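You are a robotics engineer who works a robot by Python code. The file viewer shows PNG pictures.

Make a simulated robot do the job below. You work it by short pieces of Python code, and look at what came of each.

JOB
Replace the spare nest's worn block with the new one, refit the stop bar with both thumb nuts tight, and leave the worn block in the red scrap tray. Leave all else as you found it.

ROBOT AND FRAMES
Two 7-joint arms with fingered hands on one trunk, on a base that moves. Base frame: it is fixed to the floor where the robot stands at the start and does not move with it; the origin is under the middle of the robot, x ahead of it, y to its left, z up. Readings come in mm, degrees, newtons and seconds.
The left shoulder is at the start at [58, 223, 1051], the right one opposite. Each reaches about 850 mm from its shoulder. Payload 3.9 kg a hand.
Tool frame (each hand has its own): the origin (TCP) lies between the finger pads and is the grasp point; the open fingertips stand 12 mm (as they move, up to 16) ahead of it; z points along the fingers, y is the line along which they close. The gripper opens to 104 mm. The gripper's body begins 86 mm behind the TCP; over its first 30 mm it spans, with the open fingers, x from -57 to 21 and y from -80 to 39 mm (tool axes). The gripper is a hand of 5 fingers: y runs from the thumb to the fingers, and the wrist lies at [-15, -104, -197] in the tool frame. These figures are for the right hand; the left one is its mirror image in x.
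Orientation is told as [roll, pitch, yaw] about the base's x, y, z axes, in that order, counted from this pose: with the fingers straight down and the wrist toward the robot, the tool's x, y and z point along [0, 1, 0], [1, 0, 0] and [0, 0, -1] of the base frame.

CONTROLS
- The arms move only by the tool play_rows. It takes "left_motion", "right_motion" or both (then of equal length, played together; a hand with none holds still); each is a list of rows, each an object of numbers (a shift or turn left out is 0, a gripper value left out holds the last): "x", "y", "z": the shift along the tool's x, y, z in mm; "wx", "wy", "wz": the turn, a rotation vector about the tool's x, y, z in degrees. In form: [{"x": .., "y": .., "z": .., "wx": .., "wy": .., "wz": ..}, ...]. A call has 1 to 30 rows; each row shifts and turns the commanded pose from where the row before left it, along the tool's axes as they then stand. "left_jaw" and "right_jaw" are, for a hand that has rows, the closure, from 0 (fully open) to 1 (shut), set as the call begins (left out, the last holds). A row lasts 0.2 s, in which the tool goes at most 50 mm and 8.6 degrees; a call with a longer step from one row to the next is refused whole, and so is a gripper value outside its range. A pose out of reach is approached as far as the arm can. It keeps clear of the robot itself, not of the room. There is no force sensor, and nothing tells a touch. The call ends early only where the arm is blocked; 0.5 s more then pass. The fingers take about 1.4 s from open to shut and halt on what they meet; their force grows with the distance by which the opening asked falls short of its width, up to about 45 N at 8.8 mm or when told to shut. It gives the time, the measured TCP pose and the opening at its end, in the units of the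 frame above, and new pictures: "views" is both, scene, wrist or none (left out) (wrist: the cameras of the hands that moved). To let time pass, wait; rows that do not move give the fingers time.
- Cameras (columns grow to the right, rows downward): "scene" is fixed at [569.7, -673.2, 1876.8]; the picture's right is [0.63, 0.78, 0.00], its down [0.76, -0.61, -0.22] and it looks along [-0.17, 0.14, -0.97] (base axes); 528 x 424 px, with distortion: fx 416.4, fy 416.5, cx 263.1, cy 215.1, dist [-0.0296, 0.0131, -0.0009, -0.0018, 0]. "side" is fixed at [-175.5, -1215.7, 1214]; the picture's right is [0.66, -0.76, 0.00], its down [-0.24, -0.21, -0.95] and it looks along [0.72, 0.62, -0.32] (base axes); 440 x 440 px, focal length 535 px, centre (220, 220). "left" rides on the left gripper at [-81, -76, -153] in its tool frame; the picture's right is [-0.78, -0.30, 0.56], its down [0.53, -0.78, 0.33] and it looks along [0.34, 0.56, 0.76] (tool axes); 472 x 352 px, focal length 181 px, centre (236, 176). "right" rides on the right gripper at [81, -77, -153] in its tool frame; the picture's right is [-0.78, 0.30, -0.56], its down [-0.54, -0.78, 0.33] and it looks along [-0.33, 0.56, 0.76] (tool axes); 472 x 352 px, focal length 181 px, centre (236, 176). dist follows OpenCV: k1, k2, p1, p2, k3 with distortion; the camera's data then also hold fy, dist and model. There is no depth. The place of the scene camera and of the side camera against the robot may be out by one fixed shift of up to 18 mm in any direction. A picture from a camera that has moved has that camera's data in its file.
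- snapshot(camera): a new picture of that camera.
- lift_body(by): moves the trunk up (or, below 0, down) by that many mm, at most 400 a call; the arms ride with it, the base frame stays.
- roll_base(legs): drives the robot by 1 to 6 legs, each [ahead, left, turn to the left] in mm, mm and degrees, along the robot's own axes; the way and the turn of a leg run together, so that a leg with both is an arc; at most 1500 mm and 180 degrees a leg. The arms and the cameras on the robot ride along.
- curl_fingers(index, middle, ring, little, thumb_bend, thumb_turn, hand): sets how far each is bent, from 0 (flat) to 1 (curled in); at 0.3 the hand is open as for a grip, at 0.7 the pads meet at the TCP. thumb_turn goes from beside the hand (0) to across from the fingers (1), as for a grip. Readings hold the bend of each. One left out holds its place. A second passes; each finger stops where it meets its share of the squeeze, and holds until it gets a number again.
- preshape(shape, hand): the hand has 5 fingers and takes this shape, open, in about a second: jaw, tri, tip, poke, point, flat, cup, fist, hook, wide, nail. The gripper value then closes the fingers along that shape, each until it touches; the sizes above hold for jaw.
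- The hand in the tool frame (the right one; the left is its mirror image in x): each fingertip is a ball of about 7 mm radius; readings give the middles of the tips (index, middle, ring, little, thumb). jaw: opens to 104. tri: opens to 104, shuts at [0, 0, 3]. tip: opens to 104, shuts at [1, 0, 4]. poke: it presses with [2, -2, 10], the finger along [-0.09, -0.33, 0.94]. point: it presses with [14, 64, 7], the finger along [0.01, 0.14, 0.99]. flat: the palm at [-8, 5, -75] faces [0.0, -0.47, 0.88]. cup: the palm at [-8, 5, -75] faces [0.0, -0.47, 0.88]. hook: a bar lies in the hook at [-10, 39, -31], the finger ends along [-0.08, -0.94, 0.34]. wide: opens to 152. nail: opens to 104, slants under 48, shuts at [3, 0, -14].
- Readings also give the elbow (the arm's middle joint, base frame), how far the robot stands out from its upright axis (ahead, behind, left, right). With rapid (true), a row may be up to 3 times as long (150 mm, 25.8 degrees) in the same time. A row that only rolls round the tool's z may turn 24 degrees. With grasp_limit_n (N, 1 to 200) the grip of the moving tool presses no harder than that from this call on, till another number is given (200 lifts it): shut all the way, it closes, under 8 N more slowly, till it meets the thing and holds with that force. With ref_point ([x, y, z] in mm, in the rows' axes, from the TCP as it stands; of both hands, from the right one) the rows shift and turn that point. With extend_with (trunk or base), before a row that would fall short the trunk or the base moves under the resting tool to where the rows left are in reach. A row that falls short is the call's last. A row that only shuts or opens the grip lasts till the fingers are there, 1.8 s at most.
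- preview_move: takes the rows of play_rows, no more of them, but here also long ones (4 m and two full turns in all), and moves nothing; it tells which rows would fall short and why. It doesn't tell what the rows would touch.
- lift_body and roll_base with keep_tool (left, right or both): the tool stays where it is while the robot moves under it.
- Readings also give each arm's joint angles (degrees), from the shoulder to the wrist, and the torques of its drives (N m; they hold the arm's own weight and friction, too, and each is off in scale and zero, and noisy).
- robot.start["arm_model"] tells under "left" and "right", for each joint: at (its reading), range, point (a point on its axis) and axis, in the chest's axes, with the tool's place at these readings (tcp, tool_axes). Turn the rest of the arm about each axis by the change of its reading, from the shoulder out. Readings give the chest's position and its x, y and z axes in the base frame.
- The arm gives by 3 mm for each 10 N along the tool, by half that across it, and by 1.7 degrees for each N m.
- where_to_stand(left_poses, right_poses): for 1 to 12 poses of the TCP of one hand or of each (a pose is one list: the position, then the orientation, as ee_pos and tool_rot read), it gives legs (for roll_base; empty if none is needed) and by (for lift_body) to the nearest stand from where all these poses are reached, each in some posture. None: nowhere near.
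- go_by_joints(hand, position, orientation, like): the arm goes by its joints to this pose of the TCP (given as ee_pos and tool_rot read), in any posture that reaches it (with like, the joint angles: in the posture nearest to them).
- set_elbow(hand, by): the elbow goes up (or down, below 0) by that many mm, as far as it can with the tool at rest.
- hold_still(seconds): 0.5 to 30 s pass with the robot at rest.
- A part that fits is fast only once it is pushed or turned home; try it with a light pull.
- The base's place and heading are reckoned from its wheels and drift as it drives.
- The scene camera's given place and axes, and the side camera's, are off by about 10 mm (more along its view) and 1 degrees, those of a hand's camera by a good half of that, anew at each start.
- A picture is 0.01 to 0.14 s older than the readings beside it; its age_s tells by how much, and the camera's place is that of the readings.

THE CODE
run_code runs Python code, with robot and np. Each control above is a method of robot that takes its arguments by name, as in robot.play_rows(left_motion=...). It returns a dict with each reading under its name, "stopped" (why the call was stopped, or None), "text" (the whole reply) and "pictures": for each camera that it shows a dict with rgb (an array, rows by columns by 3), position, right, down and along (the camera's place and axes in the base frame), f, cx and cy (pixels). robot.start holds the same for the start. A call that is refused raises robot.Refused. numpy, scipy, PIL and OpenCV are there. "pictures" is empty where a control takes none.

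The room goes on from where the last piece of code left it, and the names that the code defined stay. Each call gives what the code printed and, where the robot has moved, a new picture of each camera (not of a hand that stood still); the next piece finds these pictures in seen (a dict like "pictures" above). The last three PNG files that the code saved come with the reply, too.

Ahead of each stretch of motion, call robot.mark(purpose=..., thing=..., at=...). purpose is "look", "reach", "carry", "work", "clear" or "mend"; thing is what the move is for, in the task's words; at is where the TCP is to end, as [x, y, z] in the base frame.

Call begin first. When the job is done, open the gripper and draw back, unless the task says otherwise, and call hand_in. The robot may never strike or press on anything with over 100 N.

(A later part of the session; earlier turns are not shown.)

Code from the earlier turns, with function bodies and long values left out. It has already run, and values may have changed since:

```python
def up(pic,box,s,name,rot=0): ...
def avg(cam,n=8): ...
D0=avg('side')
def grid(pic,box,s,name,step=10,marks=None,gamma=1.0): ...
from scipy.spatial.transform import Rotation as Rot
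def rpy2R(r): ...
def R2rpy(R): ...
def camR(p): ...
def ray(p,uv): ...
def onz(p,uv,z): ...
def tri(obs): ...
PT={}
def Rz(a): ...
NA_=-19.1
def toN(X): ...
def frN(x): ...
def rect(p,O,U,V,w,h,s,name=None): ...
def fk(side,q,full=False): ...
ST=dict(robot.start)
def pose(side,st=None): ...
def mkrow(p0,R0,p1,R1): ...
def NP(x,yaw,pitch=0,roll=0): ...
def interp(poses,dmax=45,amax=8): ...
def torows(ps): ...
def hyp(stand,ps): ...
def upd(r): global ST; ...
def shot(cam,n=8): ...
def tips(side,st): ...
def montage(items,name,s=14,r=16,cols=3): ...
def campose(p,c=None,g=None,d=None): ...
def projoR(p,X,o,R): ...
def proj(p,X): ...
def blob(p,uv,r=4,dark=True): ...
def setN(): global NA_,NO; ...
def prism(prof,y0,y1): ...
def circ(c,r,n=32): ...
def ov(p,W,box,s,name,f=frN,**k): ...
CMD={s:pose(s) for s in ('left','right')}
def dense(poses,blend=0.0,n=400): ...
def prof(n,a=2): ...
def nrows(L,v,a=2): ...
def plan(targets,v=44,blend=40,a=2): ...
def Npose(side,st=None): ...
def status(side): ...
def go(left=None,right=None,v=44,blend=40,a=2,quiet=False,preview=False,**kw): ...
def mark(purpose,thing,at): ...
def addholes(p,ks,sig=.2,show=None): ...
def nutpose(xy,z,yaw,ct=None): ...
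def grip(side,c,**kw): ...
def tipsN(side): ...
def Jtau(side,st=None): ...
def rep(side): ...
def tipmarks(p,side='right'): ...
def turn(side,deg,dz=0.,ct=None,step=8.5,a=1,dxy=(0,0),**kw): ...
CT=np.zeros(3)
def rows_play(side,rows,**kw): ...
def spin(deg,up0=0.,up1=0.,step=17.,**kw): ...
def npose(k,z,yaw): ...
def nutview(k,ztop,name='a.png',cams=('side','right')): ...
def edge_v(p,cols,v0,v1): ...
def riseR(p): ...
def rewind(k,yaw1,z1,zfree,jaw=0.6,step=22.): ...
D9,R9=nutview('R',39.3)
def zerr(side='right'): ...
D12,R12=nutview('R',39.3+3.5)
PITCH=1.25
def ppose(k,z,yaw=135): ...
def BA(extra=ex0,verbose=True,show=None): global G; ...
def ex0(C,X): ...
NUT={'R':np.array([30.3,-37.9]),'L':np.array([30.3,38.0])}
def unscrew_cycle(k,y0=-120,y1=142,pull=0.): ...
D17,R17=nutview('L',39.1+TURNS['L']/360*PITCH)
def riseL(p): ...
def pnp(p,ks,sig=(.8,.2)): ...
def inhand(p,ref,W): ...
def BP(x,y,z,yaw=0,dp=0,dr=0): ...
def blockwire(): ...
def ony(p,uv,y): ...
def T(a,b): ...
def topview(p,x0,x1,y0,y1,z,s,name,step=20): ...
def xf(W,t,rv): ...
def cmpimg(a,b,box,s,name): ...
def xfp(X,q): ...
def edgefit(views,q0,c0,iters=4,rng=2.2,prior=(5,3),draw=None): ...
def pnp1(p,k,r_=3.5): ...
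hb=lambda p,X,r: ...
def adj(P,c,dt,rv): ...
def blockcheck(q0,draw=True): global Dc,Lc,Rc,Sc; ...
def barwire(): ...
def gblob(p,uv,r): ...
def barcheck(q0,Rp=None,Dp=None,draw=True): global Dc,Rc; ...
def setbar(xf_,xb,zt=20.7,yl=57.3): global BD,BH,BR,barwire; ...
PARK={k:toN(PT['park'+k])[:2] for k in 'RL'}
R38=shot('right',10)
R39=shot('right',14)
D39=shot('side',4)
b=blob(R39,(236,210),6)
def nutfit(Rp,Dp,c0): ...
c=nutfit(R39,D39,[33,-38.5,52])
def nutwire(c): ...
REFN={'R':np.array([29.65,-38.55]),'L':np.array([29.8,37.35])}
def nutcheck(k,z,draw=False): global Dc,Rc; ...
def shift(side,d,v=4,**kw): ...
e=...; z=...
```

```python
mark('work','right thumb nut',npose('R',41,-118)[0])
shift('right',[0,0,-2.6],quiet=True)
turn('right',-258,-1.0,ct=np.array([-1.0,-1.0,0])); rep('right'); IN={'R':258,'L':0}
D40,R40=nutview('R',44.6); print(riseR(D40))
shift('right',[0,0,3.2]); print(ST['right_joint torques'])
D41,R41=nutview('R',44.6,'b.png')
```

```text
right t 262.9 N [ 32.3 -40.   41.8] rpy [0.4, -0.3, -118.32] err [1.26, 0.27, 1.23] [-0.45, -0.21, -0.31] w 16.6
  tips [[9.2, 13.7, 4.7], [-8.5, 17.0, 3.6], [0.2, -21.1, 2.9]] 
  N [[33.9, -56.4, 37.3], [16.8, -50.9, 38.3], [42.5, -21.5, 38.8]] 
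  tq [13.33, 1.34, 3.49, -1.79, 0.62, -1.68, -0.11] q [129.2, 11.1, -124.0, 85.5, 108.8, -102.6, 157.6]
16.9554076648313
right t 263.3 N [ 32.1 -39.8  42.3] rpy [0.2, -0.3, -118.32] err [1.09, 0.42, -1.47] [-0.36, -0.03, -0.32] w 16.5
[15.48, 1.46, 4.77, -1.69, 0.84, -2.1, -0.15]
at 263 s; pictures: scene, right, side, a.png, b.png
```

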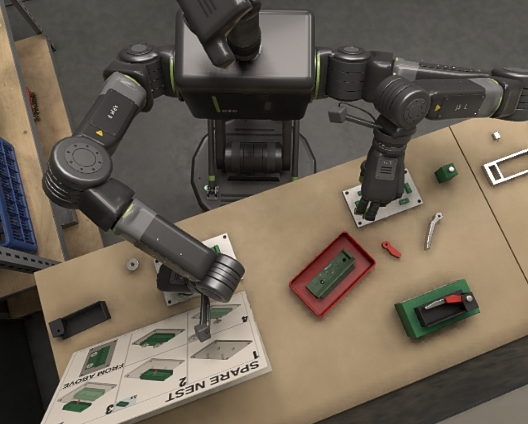

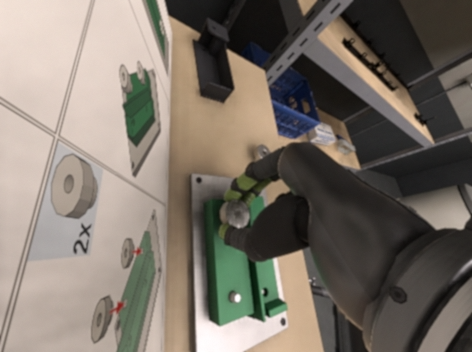

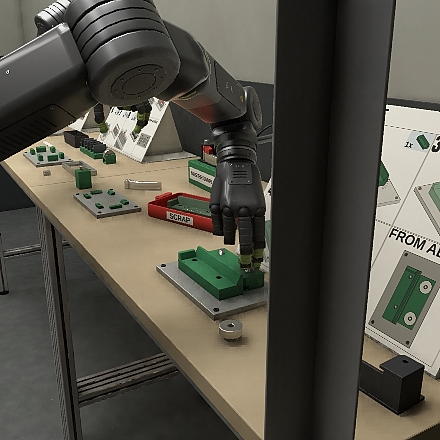

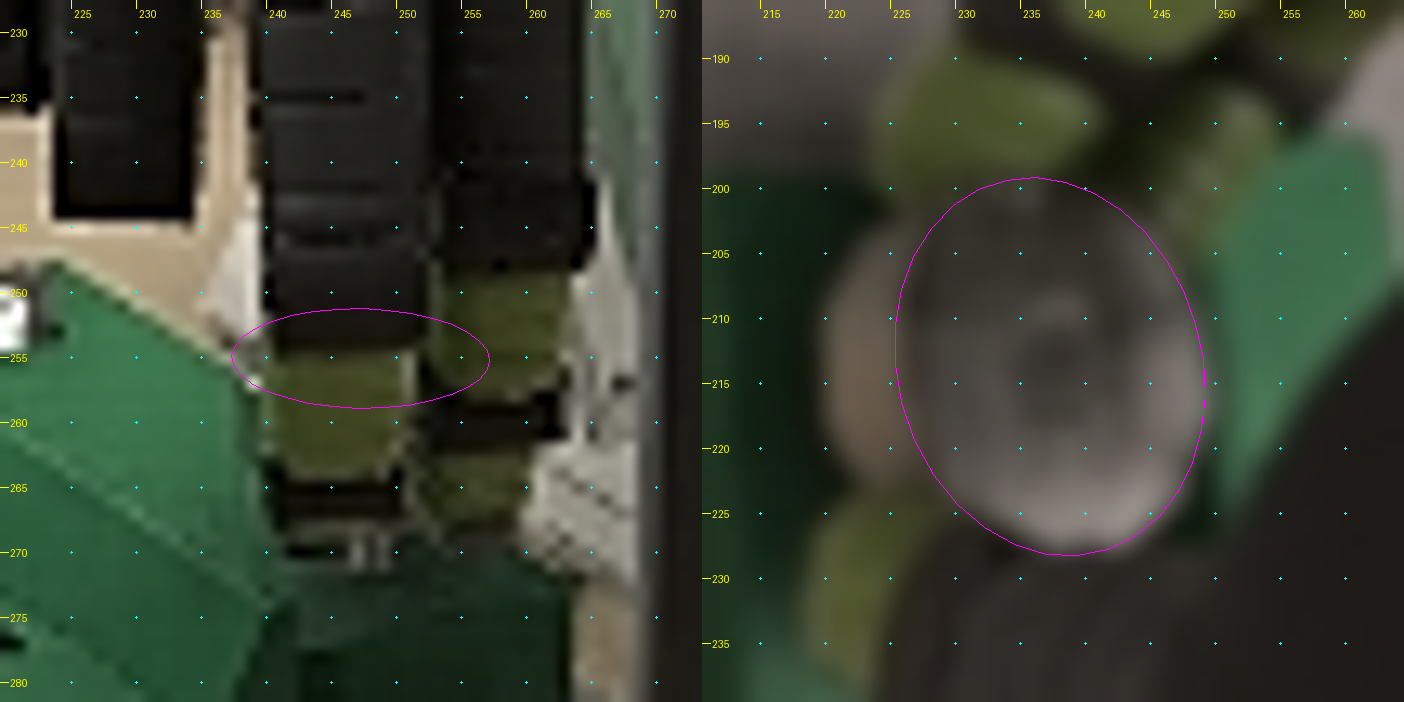

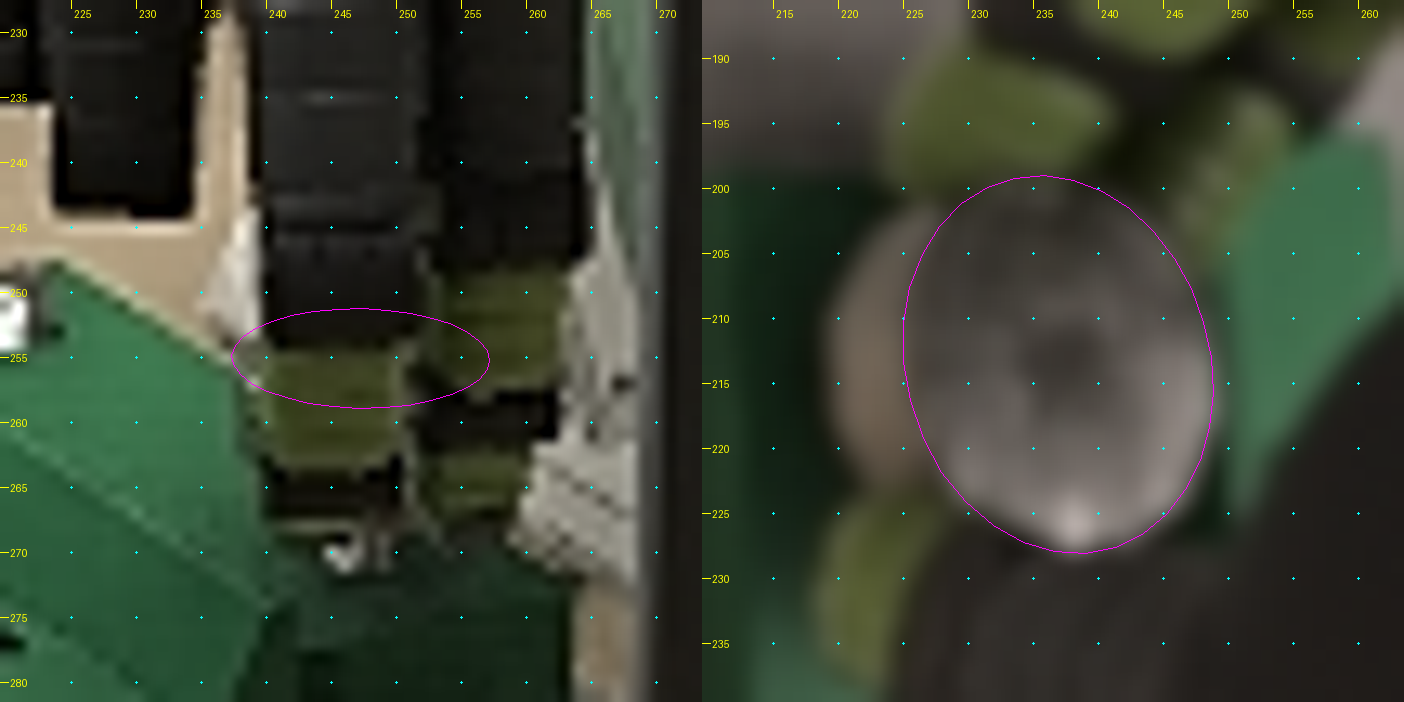

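```python
BIAS=np.array([.7,-1.0,0])
def top_exp(k): return 39.1+(1800-IN[k])/360*PITCH
def screw_cycle(k,y0=142,y1=-118,look=True):
    z=max(40.9,top_exp(k)-2.2)
    rewind(k,y0,z,max(45,z+1))
    grip('right',1.0,grasp_limit_n=12)
    if look: nutcheck(k,top_exp(k)); print('  expected',round(top_exp(k),2))
    spin(y1-y0,-0.4,-0.5,step=17); IN[k]+=y0-y1
    print('>>',IN,np.array(ST['right_fingertips'])[[0,1,4]].tolist(),ST['right_joint torques'])
for i in range(5):
    screw_cycle('R')
    if ST['right_width']<15 or ST['stopped']: break
```

```text
right t 268.0 N [ 30.3 -36.4  44.7] rpy [0.0, -0.1, 142.08] err [-0.71, 2.47, 2.48] [0.06, 0.08, 0.08] w 41.1
right t 269.8 N [ 28.5 -37.1  41.4] rpy [0.2, 0.0, 141.88] err [-2.5, 1.83, -0.82] [-0.16, 0.12, -0.12] w 21.3
pnp N [28.22, -36.93, 42.01] [0.24, -0.01, 141.94] res [-0.02, -0.04, 0.03, 0.02]
D [246.9, 255.13] R [236.89, 213.47] nut [30.33, -37.85, 44.04] in tool [-0.56, -2.23, -2.03] res [0.33, 0.21] [0.36, -0.46]
  off [0.68, 0.7] top 44.04
  expected 44.45
right t 273.7 N [ 29.9 -37.6  41.8] rpy [0.2, 0.0, -118.42] err [-1.12, 1.26, 0.48] [-0.09, -0.18, -0.42] w 20.9
>> {'R': 518, 'L': 0} [[9.5, 15.3, 4.4], [-8.6, 14.6, 3.3], [-0.4, -21.6, 1.4]] [14.2, -0.43, 5.75, -2.46, 0.57, -0.62, -0.12]
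right t 278.3 N [ 28.6 -36.3  43.6] rpy [-0.2, -0.5, 141.78] err [-2.45, 2.59, 2.28] [0.47, 0.27, -0.22] w 43.1
right t 280.2 N [ 30.4 -36.7  42.4] rpy [-0.1, -0.2, 141.68] err [-0.61, 2.18, 1.08] [0.2, 0.1, -0.32] w 23.2
pnp N [29.84, -36.24, 43.02] [-0.06, -0.23, 141.68] res [-0.0, -0.04, 0.02, 0.01]
D [247.39, 255.8] R [235.5, 212.32] nut [30.11, -38.72, 43.64] in tool [1.77, -1.74, -0.63] res [0.04, 0.02] [0.04, -0.05]
  off [0.46, -0.17] top 43.64
  expected 43.55
right t 284.3 N [ 30.8 -40.   41.6] rpy [0.1, 0.1, -118.72] err [-0.19, -1.07, 1.18] [0.04, -0.14, -0.72] w 21.3
>> {'R': 778, 'L': 0} [[9.1, 13.5, 4.2], [-8.0, 15.1, 4.3], [-0.1, -20.8, 3.5]] [13.66, -1.03, 5.84, -1.94, 0.76, -0.47, -0.18]
right t 288.8 N [ 28.7 -36.1  43.4] rpy [-0.2, -0.4, 141.68] err [-2.29, 2.75, 2.53] [0.4, 0.19, -0.32] w 43.0
right t 290.3 N [ 28.9 -36.7  42. ] rpy [0.0, -0.2, 141.68] err [-2.09, 2.19, 1.13] [0.12, 0.16, -0.32] w 24.5
pnp N [28.9, -36.48, 41.93] [-0.02, -0.2, 141.67] res [0.01, 0.01, -0.0, -0.01]
D [247.41, 256.45] R [236.46, 214.0] nut [30.44, -38.19, 42.39] in tool [0.38, -2.26, -0.46] res [-0.0, -0.0] [-0.0, 0.01]
  off [0.79, 0.36] top 42.39
  expected 42.65
right t 294.4 N [ 31.6 -38.9  39.9] rpy [0.1, 0.0, -118.52] err [0.61, -0.04, -0.07] [-0.05, -0.09, -0.52] w 22.3
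>> {'R': 1038, 'L': 0} [[9.4, 15.9, 3.8], [-8.4, 16.5, 2.8], [1.4, -19.9, 2.6]] [14.33, -0.69, 5.55, -1.53, 1.06, -1.06, -0.22]
right t 298.9 N [ 29.5 -36.8  41.8] rpy [-0.3, -0.3, 141.38] err [-1.52, 2.07, 0.93] [0.42, 0.05, -0.62] w 43.4
right t 300.4 N [ 28.4 -37.1  41.2] rpy [0.1, -0.4, 141.38] err [-2.59, 1.8, 0.33] [0.17, 0.38, -0.62] w 20.9
pnp N [28.2, -36.71, 41.23] [0.08, -0.4, 141.41] res [-0.01, 0.01, 0.02, -0.02]
D [247.06, 256.92] R [235.28, 213.43] nut [29.72, -38.55, 41.86] in tool [0.49, -2.33, -0.65] res [0.06, 0.04] [0.07, -0.09]
  off [0.07, -0.0] top 41.86
  expected 41.75
right t 304.3 N [ 30.2 -39.3  39.5] rpy [0.0, 0.0, -118.62] err [-0.84, -0.45, -0.47] [0.0, 0.0, -0.62] w 21.5
>> {'R': 1298, 'L': 0} [[9.0, 14.9, 3.0], [-10.1, 15.2, 3.0], [0.3, -21.1, 1.6]] [13.86, -0.89, 5.92, -1.8, 0.94, -0.56, -0.14]
right t 308.7 N [ 28.9 -36.1  43.5] rpy [-0.1, -0.5, 141.68] err [-2.11, 2.82, 2.63] [0.39, 0.33, -0.32] w 43.0
right t 310.3 N [ 30.2 -36.1  41.7] rpy [0.1, -0.5, 141.48] err [-0.84, 2.84, 0.83] [0.23, 0.45, -0.52] w 19.1
pnp N [29.41, -35.79, 40.98] [0.04, -0.5, 141.51] res [-0.02, 0.06, 0.0, -0.07]
D [247.11, 257.57] R [233.88, 213.34] nut [29.88, -38.55, 40.77] in tool [1.86, -2.09, 0.19] res [0.1, 0.06] [0.1, -0.13]
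  off [0.23, 0.0] top 40.77
  expected 40.84
right t 314.1 N [ 28.3 -39.1  40.1] rpy [-0.2, -0.1, -118.52] err [-2.74, -0.17, 0.13] [0.01, 0.22, -0.52] w 18.9
>> {'R': 1558, 'L': 0} [[9.5, 15.2, 4.3], [-9.0, 12.6, 4.3], [0.7, -20.7, 3.8]] [14.61, 0.03, 5.64, -2.72, 0.21, -0.46, -0.04]
at 314 s; pictures: scene, side
```

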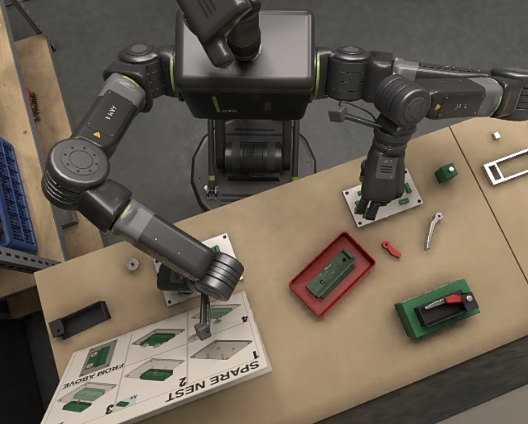

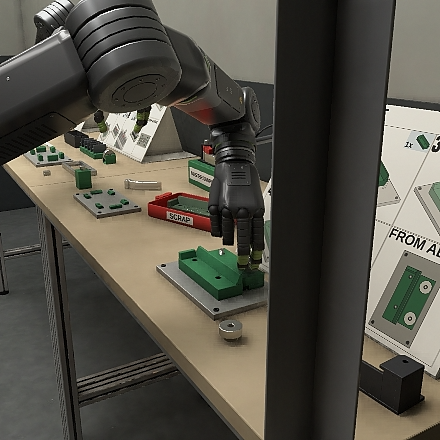

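```python
import inspect
print(IN, BIAS, PT, PARK)
rep('right')
```

```text
{'R': 1558, 'L': 0} [ 0.7 -1.   0. ] {'A': array([ 514.8, -168.2,  859.7]), 'B': array([ 592.3, -195.5,  859.7]), 'C': array([ 460.7, -320.7,  859.7]), 'D': array([ 537.9, -348.4,  859.7]), 'NA': array([ 352.2, -625.6,  860.2]), 'NC': array([ 294.5, -787.7,  860.2]), 'NB': array([ 448.2, -659.8,  860.1]), 'ND': array([ 390.6, -821.7,  860.2]), 'nutL': array([ 412.7, -698. ,  899.3]), 'nutR': array([ 387.4, -769.5,  899.3]), 'wL': array([ 372.1, -676.1,  877.2]), 'wR': array([ 347.3, -746.6,  877.2]), 'n1': array([ 771.7, -149.7,  866.4]), 'n2': array([ 842.3, -175.5,  866.4]), 'red': array([ 618.4, -335.1,  861.9]), 'pin': array([582.7, -97.8, 903.7]), 'parkR': array([ 335.1, -863.3,  866.6]), 'parkL': array([ 264.5, -836.6,  866.8])} {'R': array([  12.6, -143.7]), 'L': array([ -62.8, -142.2])}
  tips [[9.5, 15.2, 4.3], [-9.0, 12.6, 4.3], [0.7, -20.7, 3.8]] 
  N [[29.3, -57.0, 35.8], [14.3, -45.8, 35.9], [38.7, -21.2, 36.3]] 
  tq [14.61, 0.03, 5.64, -2.72, 0.21, -0.46, -0.04] q [128.2, 12.0, -121.9, 85.5, 108.0, -104.5, 158.1]
at 314 s; pictures: none, as the robot has not moved
```

```python
mark('work','right thumb nut',npose('R',40.9,-40)[0])
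screw_cycle('R',142,-40)
rep('right')
nutview('R',39.3)
```

```text
right t 318.7 N [ 29.1 -38.4  43.6] rpy [-0.2, -0.4, 141.48] err [-1.93, 0.54, 2.73] [0.4, 0.19, -0.52] w 41.2
right t 320.0 N [ 28.1 -38.2  43. ] rpy [0.1, -0.0, 141.48] err [-2.95, 0.71, 2.13] [-0.08, 0.06, -0.52] w 20.8
pnp N [27.62, -37.46, 42.89] [0.06, -0.01, 141.52] res [-0.01, 0.03, 0.02, -0.04]
D [247.4, 258.01] R [233.73, 213.85] nut [29.93, -38.95, 40.31] in tool [-0.28, -2.74, 2.58] res [-0.02, -0.01] [-0.02, 0.03]
  off [0.28, -0.4] top 40.31
  expected 39.94
right t 322.9 N [ 32.6 -38.6  42.5] rpy [0.2, 0.0, -40.42] err [1.65, 0.33, 2.53] [0.15, -0.13, -0.42] w 20.0
>> {'R': 1740, 'L': 0} [[9.7, 14.0, 3.7], [-7.8, 15.8, 3.5], [0.8, -20.6, 4.1]] [11.51, -0.98, 4.92, -1.31, 0.39, -1.0, -0.17]
  tips [[9.7, 14.0, 3.7], [-7.8, 15.8, 3.5], [0.8, -20.6, 4.1]] 
  N [[49.6, -40.3, 38.9], [39.6, -54.7, 39.0], [17.5, -24.6, 38.4]] 
  tq [11.51, -0.98, 4.92, -1.31, 0.39, -1.0, -0.17] q [131.1, 33.4, -117.9, 116.2, 72.0, -76.3, 103.6]
at 323 s; pictures: scene, right, side, a.png
```

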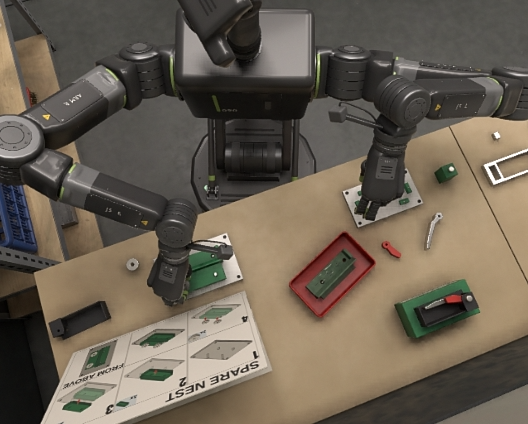

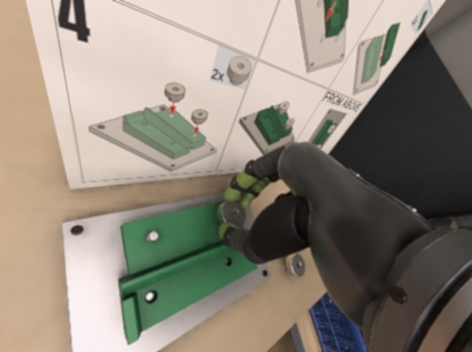

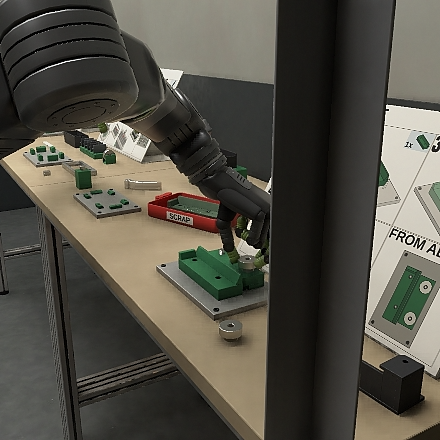

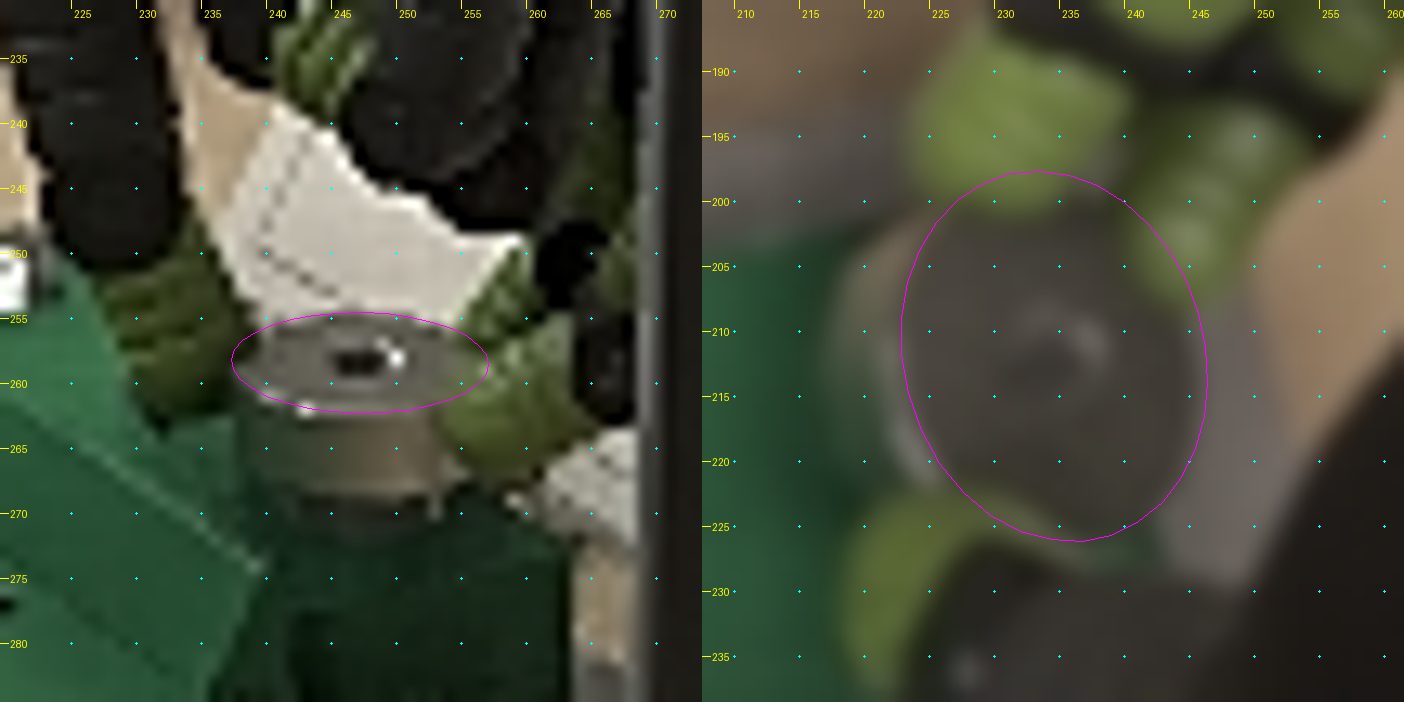

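```python
mark('work','right thumb nut',npose('R',37.3,-118)[0])
p,R=CMD['right']; b=npose('R',36.8,-45)
rows_play('right',[{},mkrow(p,R,*b)],right_jaw=0.63)
rep('right')
grip('right',1.0,grasp_limit_n=30); rep('right')
nutview('R',39.3)
```

```text
right t 324.6 N [ 31.1 -37.5  37.8] rpy [-0.1, 0.4, -45.82] err [0.11, 1.38, 1.03] [0.21, 0.35, -0.82] w 37.7
  tips [[9.0, 26.2, 4.3], [-8.0, 25.7, 3.9], [-0.1, -25.9, 3.2]] 
  N [[55.8, -50.0, 33.3], [43.3, -61.5, 33.8], [13.0, -19.0, 34.8]] 
  tq [11.99, -1.58, 5.23, -1.36, -0.03, -0.45, -0.08] q [130.4, 31.5, -117.7, 115.0, 73.4, -79.4, 108.3]
right t 326.2 N [ 30.2 -36.8  36.4] rpy [-0.1, 0.4, -45.42] err [-0.79, 2.12, -0.37] [0.21, 0.35, -0.42] w 21.6
  tips [[7.5, 17.9, 3.9], [-10.2, 17.5, 3.8], [1.0, -18.4, 2.7]] 
  N [[48.1, -44.3, 32.4], [35.2, -56.4, 32.5], [18.0, -23.0, 33.9]] 
  tq [13.09, -0.48, 5.66, -2.58, -0.59, -0.53, -0.06] q [130.4, 31.5, -117.8, 115.2, 73.2, -79.3, 108.3]
at 326 s; pictures: scene, right, side, a.png
```

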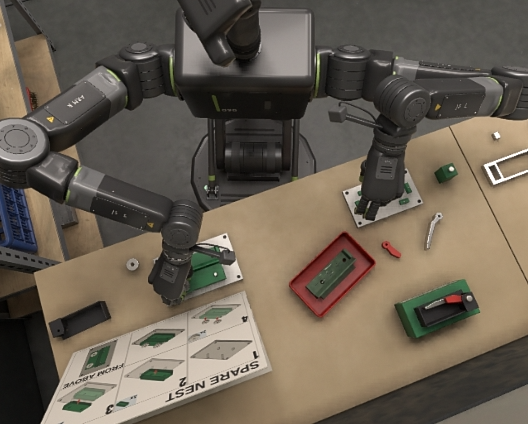

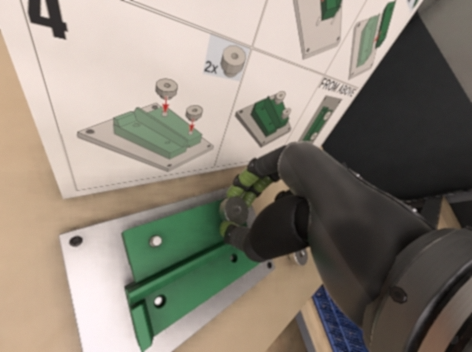

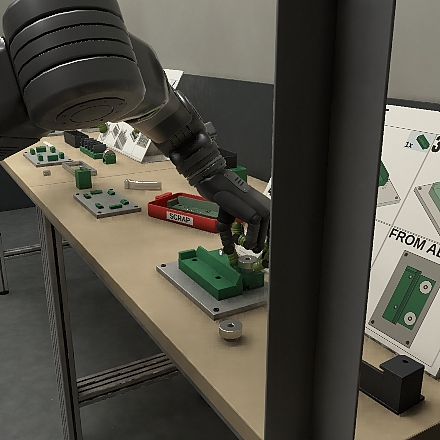

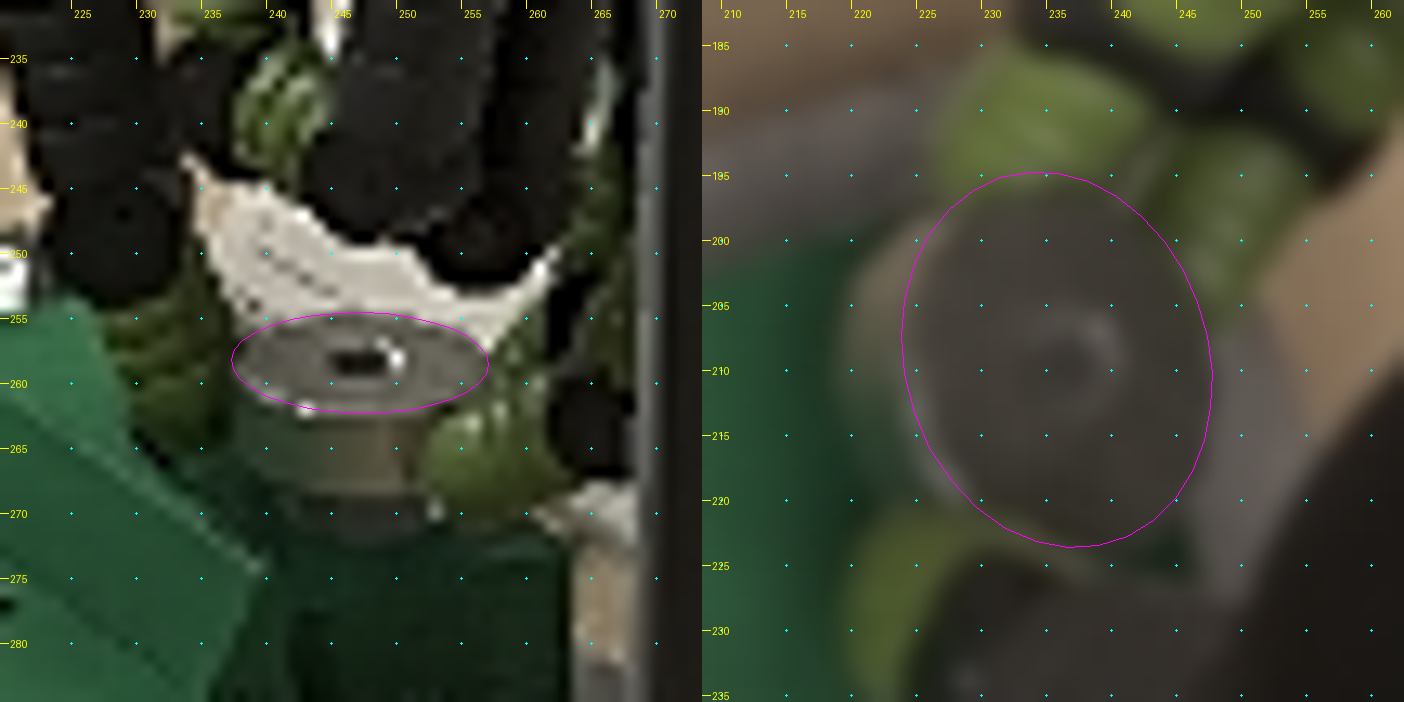

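```python
print(CT)
turn('right',-73,-0.2,ct=np.array([-1,0.7,0])); IN['R']+=73
rep('right')
nutview('R',39.3)
```

```text
[0. 0. 0.]
right t 328.7 N [ 30.5 -36.4  36.1] rpy [-0.2, 0.1, -118.72] err [-1.52, 3.59, -0.47] [0.18, 0.13, -0.72] w 18.4
  tips [[10.2, 15.8, 3.4], [-9.7, 16.0, 3.1], [-2.4, -18.4, 3.3]] 
  N [[31.8, -55.1, 32.7], [14.3, -45.7, 33.0], [37.2, -19.1, 32.9]] 
  tq [15.0, 2.12, 3.66, -2.91, -0.72, -1.52, 0.16] q [125.7, 12.4, -120.3, 85.0, 106.2, -105.1, 158.8]
at 329 s; pictures: scene, right, side, a.png
```

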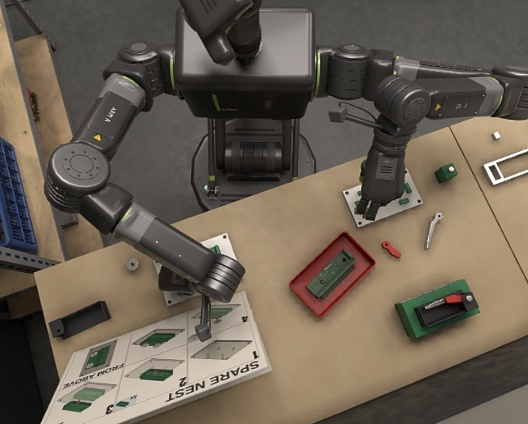

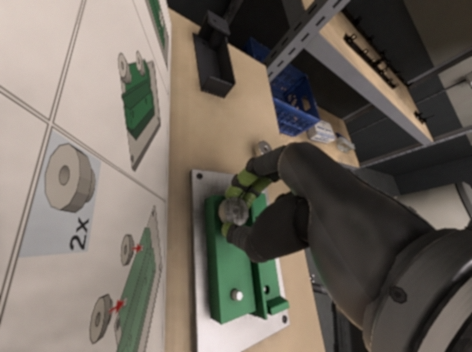

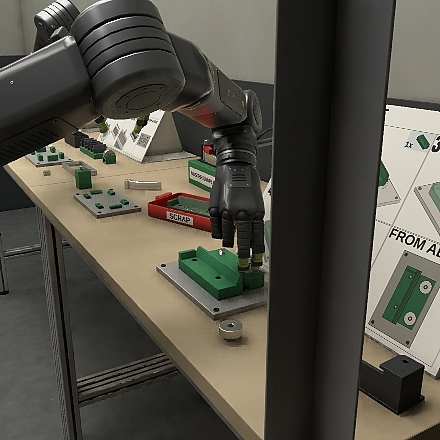

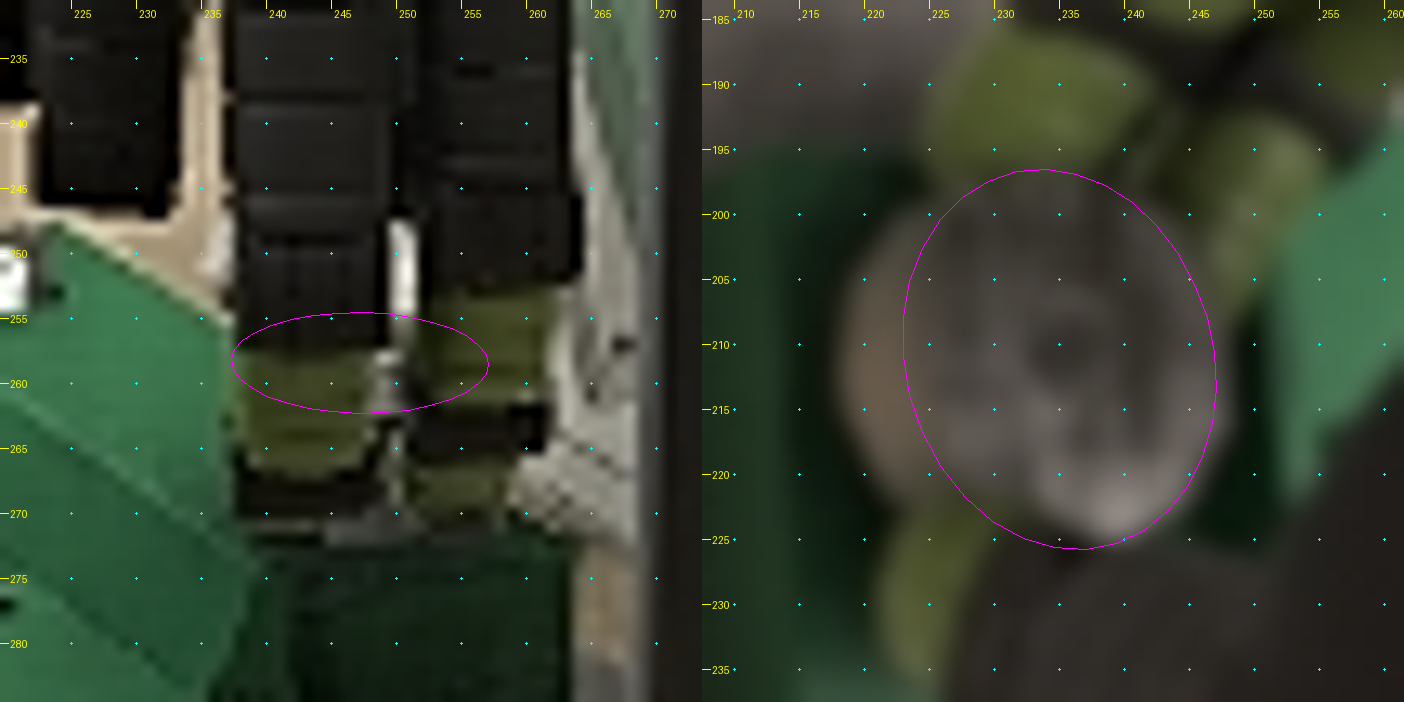

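```python
def drag():
    t=np.array(ST['right_fingertips']); return [round(float(t[0,0]),1),round(float(t[1,0]),1),round(float(t[4,0]),1)], round(float((t[0,0]+t[1,0])/2-t[4,0]),1)
BIAS=np.array([0.5,0.6,0.])
mark('work','right thumb nut',npose('R',37.0,-118)[0])
rewind('R',-45,37.0,38.5,jaw=0.65); rep('right')
grip('right',1.0,grasp_limit_n=40); rep('right'); print(drag())
turn('right',-24,0,ct=np.array([-0.7,0.3,0])); rep('right'); print(drag())
nutview('R',39.3)
```

```text
right t 331.2 N [ 29.6 -34.8  38. ] rpy [-0.2, 0.3, -45.52] err [-1.2, 2.53, 1.03] [0.07, 0.35, -0.52] w 36.5
  tips [[9.4, 25.5, 3.7], [-9.6, 26.5, 4.0], [0.9, -24.0, 2.7]] 
  N [[54.1, -46.4, 34.2], [41.3, -60.4, 33.9], [13.4, -17.0, 35.5]] 
  tq [11.58, -0.68, 4.94, -1.78, -0.32, -0.37, -0.12] q [132.9, 30.0, -120.6, 115.2, 74.7, -76.9, 109.2]
right t 332.7 N [ 29.1 -38.   36.9] rpy [-0.1, 0.0, -45.82] err [-1.74, -0.74, -0.07] [-0.07, 0.07, -0.82] w 15.9
  tips [[13.8, 16.6, 3.6], [-3.3, 17.9, 4.3], [-2.5, -16.2, 2.3]] 
  N [[50.5, -40.3, 33.3], [39.2, -53.2, 32.6], [16.0, -28.2, 34.6]] 
  tq [13.66, -1.95, 7.76, -2.81, -0.86, 0.41, 0.08] q [132.8, 30.2, -120.9, 115.7, 74.1, -77.2, 109.9]
([13.8, -3.3, -2.5], 7.8)
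right t 334.2 N [ 25.9 -35.2  37.7] rpy [-0.1, -0.2, -69.62] err [-5.13, 2.25, 0.73] [-0.22, 0.02, -0.62] w 13.8
  tips [[11.8, 19.1, 4.2], [-12.2, 11.4, 1.6], [-1.1, -14.1, 2.5]] 
  N [[43.6, -49.0, 33.6], [18.5, -50.2, 36.2], [20.0, -22.4, 35.2]] 
  tq [16.09, 0.07, 6.64, -4.91, -2.08, 0.0, 0.31] q [131.9, 22.4, -120.3, 108.4, 84.1, -88.6, 128.2]
([11.8, -12.2, -1.1], 0.9)
at 334 s; pictures: scene, right, side, a.png
```

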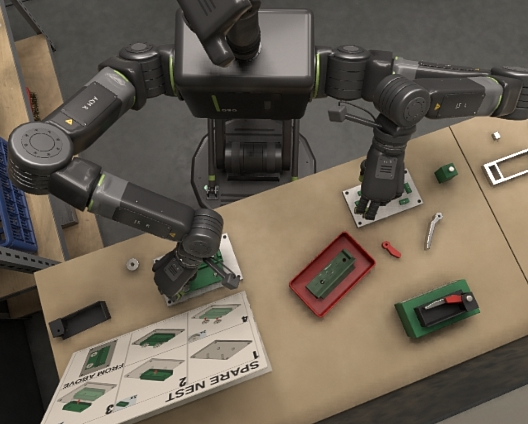

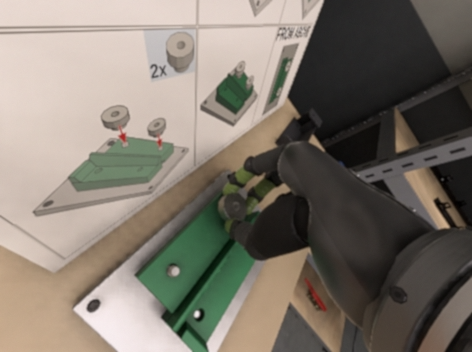

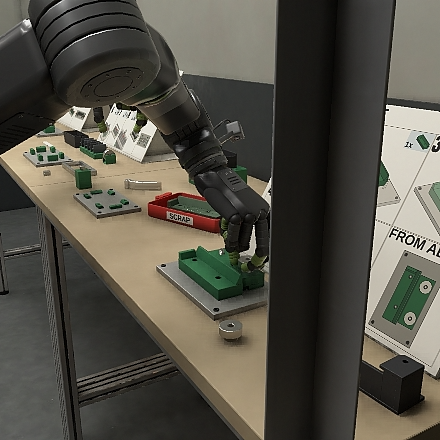

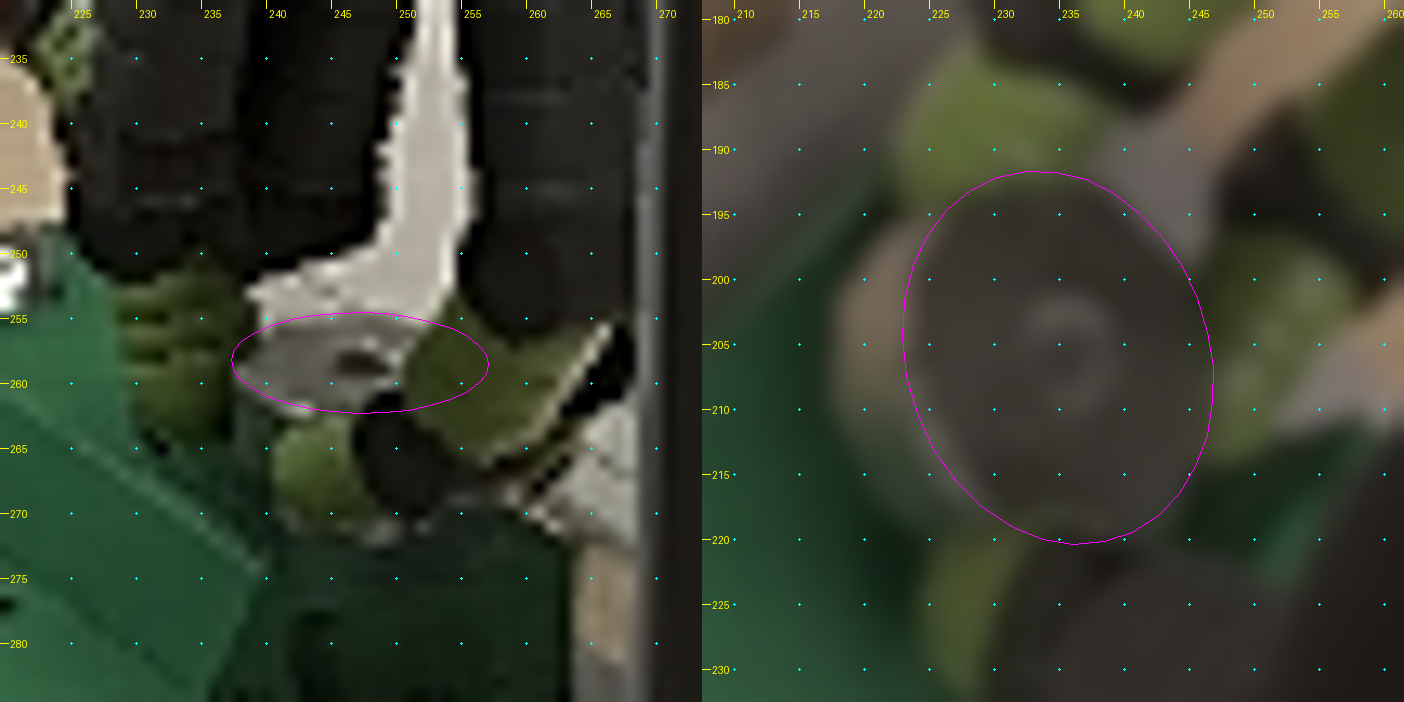

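```python
BIAS=np.array([0.6,0.3,0.])
mark('work','right thumb nut',npose('R',36.8,-118)[0])
p,R=CMD['right']; a=npose('R',37.5,-62); b=npose('R',37.0,-54); c=npose('R',36.6,-46)
rows_play('right',[{},mkrow(p,R,*a),mkrow(*a,*b),mkrow(*b,*c)],right_jaw=0.65); rep('right')
grip('right',1.0,grasp_limit_n=25); rep('right'); print(drag())
for i in range(2):
    turn('right',-24,0,ct=np.array([-0.7,0.3,0])); rep('right'); print(drag())
nutview('R',39.3)
```

```text
right t 336.5 N [ 30.1 -34.6  38.2] rpy [-0.3, 0.2, -46.72] err [-0.83, 3.0, 1.63] [-0.06, 0.36, -0.72] w 36.7
  tips [[8.8, 24.7, 3.8], [-8.6, 26.2, 3.5], [1.4, -25.1, 3.1]] 
  N [[53.4, -46.6, 34.3], [41.7, -59.6, 34.7], [13.9, -15.4, 35.2]] 
  tq [11.96, -0.3, 5.1, -2.26, -0.39, -0.45, 0.0] q [133.3, 29.6, -120.7, 115.0, 75.3, -77.7, 110.2]
right t 338.0 N [ 30.5 -35.4  36.5] rpy [-0.3, 0.1, -46.72] err [-0.44, 2.18, -0.07] [-0.13, 0.29, -0.72] w 23.7
  tips [[9.4, 19.0, 3.9], [-9.2, 20.1, 3.3], [-0.1, -16.5, 1.8]] 
  N [[50.3, -42.8, 32.5], [37.5, -56.4, 33.2], [19.1, -23.5, 34.8]] 
  tq [13.66, -0.12, 5.87, -2.76, -0.68, -0.47, 0.04] q [133.2, 29.6, -120.8, 115.2, 75.1, -77.7, 110.4]
([9.4, -9.2, -0.1], 0.2)
right t 339.4 N [ 29.5 -35.   37.3] rpy [0.0, 0.2, -70.52] err [-1.69, 2.75, 0.73] [0.19, 0.07, -0.52] w 21.9
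  tips [[9.9, 19.2, 4.4], [-8.9, 18.9, 2.1], [-0.9, -15.6, 1.7]] 
  N [[45.2, -49.8, 32.9], [27.4, -55.8, 35.2], [23.4, -20.6, 35.7]] 
  tq [14.0, 0.07, 5.29, -2.71, -0.23, -1.43, -0.02] q [132.5, 21.9, -120.3, 107.7, 85.2, -88.9, 128.5]
([9.9, -8.9, -0.9], 1.4)
right t 340.7 N [ 30.2 -35.8  36.6] rpy [0.1, -0.2, -94.82] err [-1.14, 2.22, 0.03] [-0.21, -0.08, -0.82] w 20.8
  tips [[9.5, 18.7, 4.4], [-9.5, 16.5, 3.0], [-2.4, -16.0, 2.3]] 
  N [[38.1, -55.3, 32.3], [19.3, -51.5, 33.7], [29.1, -19.7, 34.3]] 
  tq [14.69, 0.98, 4.19, -2.94, -0.04, -1.49, -0.02] q [130.3, 16.0, -120.4, 97.5, 96.2, -97.8, 144.6]
([9.5, -9.5, -2.4], 2.4)
at 341 s; pictures: scene, right, side, a.png
```

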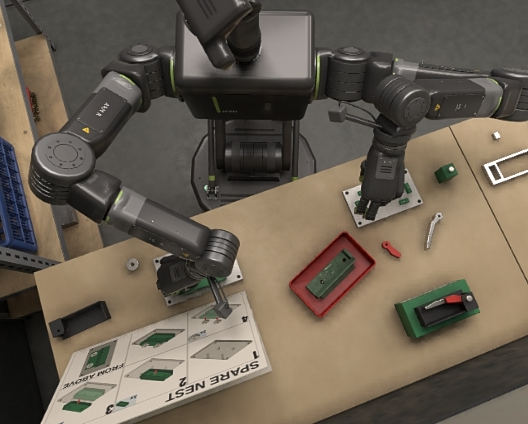

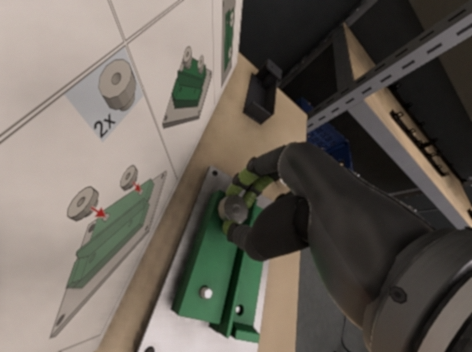

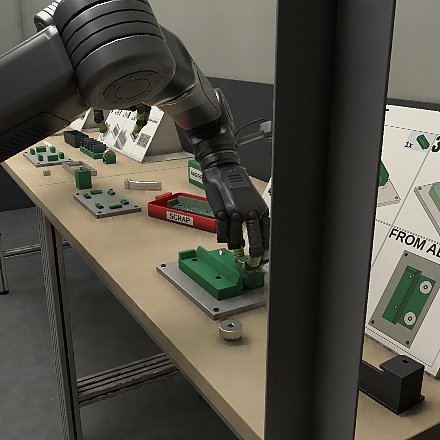

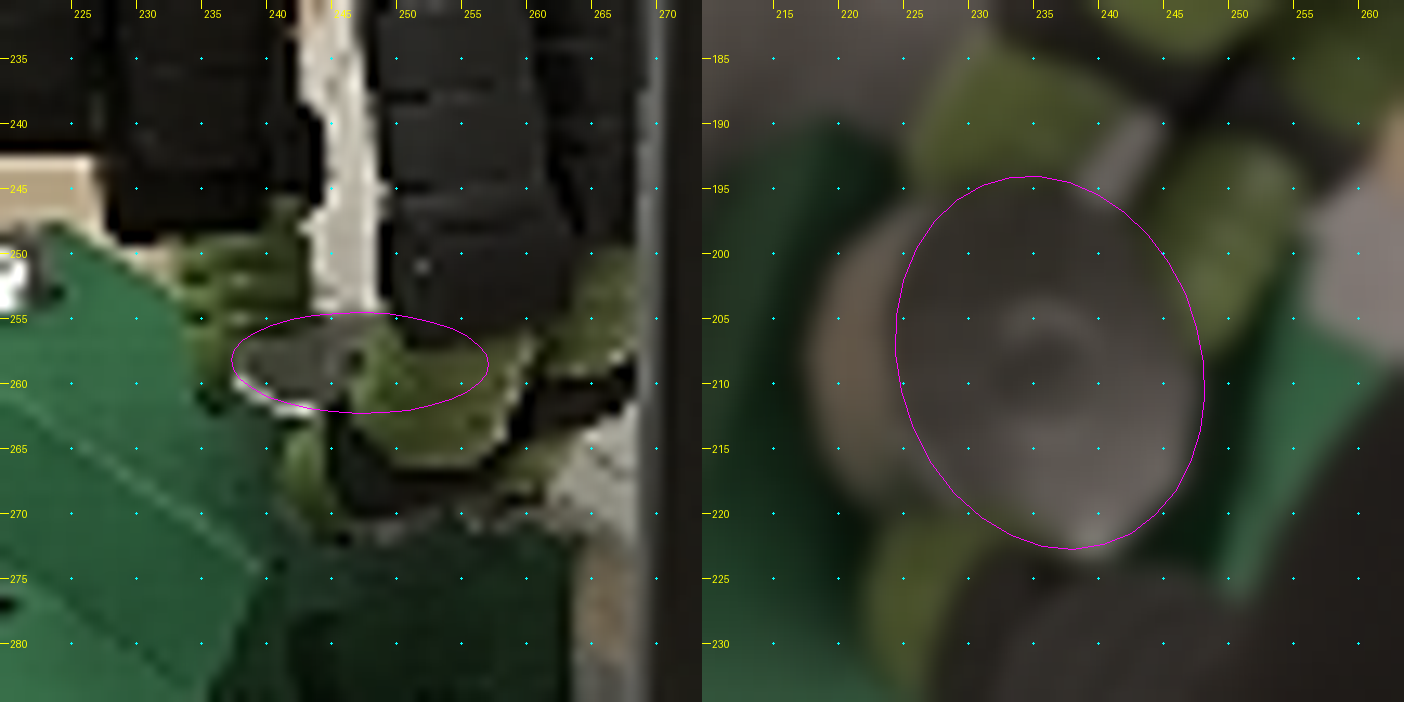

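```python
turn('right',-24,0,ct=np.array([-0.7,0.3,0])); rep('right'); print(drag()); IN['R']+=9+72
am=robot.start['arm_model']['right']
print(am)
```

```text
right t 341.8 N [ 30.6 -35.8  36.3] rpy [-0.1, -0.4, -118.12] err [-0.77, 2.57, -0.27] [-0.31, 0.28, -0.12] w 20.9
  tips [[8.9, 18.0, 3.1], [-9.5, 16.5, 3.0], [-5.5, -15.7, 2.0]] 
  N [[29.9, -55.9, 33.3], [14.4, -45.9, 33.5], [33.1, -19.4, 34.2]] 
  tq [14.68, 1.33, 4.27, -3.02, -0.01, -1.4, 0.23] q [127.0, 12.2, -120.3, 85.9, 106.6, -105.4, 158.8]
([8.9, -9.5, -5.5], 5.2)
{'at': [56.01, 133.7, -24.23, 132.88, 119.19, -55.32, 20.21], 'range': [[-66.0, 170.0], [-23.0, 147.0], [-147.0, 147.0], [2.0, 144.0], [-164.0, 164.0], [-115.0, 115.0], [-172.0, 172.0]], 'point': [[39.3, -151.4, 0.8], [39.3, -220.9, 1.0], [-17.1, -291.9, 39.0], [-133.4, -463.1, 139.7], [-40.2, -450.1, 169.8], [153.8, -391.6, 204.7], [193.8, -391.7, 166.9]], 'axis': [[-0.0003, -1.0, 0.002], [-0.5586, -0.0014, -0.8294], [-0.5732, -0.722, 0.3874], [-0.3173, 0.6315, 0.7075], [0.9436, 0.2842, 0.1696], [0.2368, -0.9378, 0.2539], [0.727, -0.0023, -0.6866]], 'slides': [False, False, False, False, False, False, False], 'tcp': [289.8, -377.2, 27.7], 'tool_axes': [[0.0004, 1.0, -0.0029], [0.9859, 0.0001, 0.1674], [0.1674, -0.0029, -0.9859]]}
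at 342 s; pictures: scene, right, side
```

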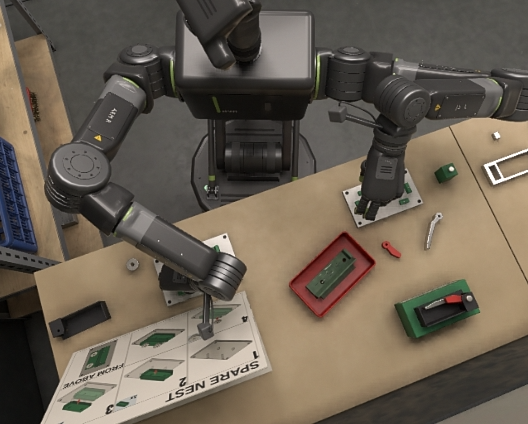

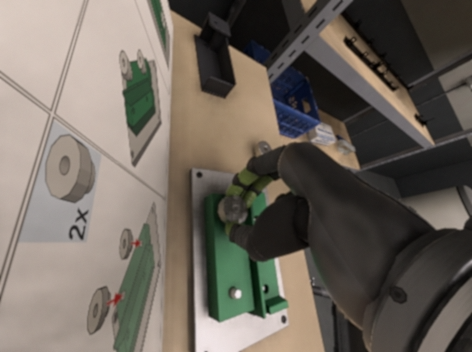

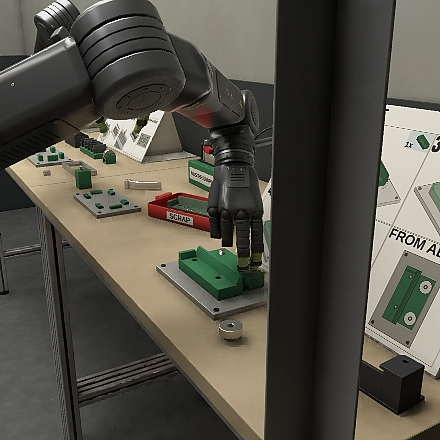

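```python
print(REFN)
T=[]
for i in range(12):
    r=robot.snapshot(camera='side'); 
    if 'right_joint torques' in r: T.append(r['right_joint torques'])
print(list(r.keys())); print(np.array(T))
```

```text
{'R': array([ 29.6, -38.5]), 'L': array([29.8, 37.4])}
['stopped', 'text', 'taken', 'pictures']
[]
at 342 s; pictures: none, as the robot has not moved
```

```python
def jac_tool(q):
    at=np.array(am['at']); P=np.array(am['point'],float); A=np.array(am['axis'],float)
    Rm=np.eye(3); t=np.zeros(3); Ps=[];As=[]
    for i in range(7):
        p=Rm@P[i]+t; a=Rm@A[i]; a/=np.linalg.norm(a); Ps.append(p); As.append(a)
        Q=Rot.from_rotvec(a*np.radians(q[i]-at[i])).as_matrix(); Rm=Q@Rm; t=Q@(t-p)+p
    tcp=Rm@np.array(am['tcp'])+t; Rt=Rm@np.array(am['tool_axes']).T
    J=np.array([np.r_[Rt.T@np.cross(a,(tcp-p)/1000),Rt.T@a] for p,a in zip(Ps,As)])
    return J
J=jac_tool(ST['right_joint angles']); print(J.round(3))
base=np.array([14.61,0.03,5.64,-2.72,0.21,-0.46,-0.04])
sig=np.array([.5,.5,.4,.3,.2,.2,.08]); pri=np.array([20,20,20,.15,.15,1.])
for tq in ([14.68,1.33,4.27,-3.02,-0.01,-1.4,0.23],[15.0,2.12,3.66,-2.91,-0.72,-1.52,0.16]):
    A_=np.vstack([J/sig[:,None],np.diag(1/pri)]); b_=np.r_[(np.array(tq)-base)/sig,np.zeros(6)]
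    w=np.linalg.lstsq(A_,b_,rcond=None)[0]; print(w.round(2), np.sqrt(np.diag(np.linalg.inv(A_.T@A_))).round(2))
print('D0 hole', blob(D0,proj(D0,frN([29.6,-38.5,39.1])),3.2), blob(D0,proj(D0,frN([29.8,37.4,39.1])),3.2))
print(proj(D0,frN([29.6,-38.5,39.1])),proj(D0,frN([29.6,-38.5,40.1])))
```

```text
[[ 0.1 -0.  -0.4  0.1  1.   0. ]
 [ 0.1  0.3 -0.   0.5 -0.1  0.9]
 [-0.  -0.3 -0.2  0.9  0.1 -0.4]
 [-0.3 -0.   0.1 -0.4 -0.4 -0.8]
 [-0.2 -0.1  0.   0.3 -0.9  0.3]
 [ 0.1 -0.2  0.1  0.9  0.3 -0.2]
 [ 0.   0.  -0.  -0.   0.6  0.8]]
[-0.1  4.  -0.5 -0.   0.   0.3] [0.9 0.9 0.9 0.1 0.1 0.1]
[ 1.4  6.2 -0.3 -0.   0.1 -0. ] [0.9 0.9 0.9 0.1 0.1 0.1]
D0 hole (247.36390101892283, 258.6149927219796) (221.1491002570694, 242.58058137235517)
[247.1 258.7] [247.1 258.1]
at 342 s; pictures: none, as the robot has not moved
```

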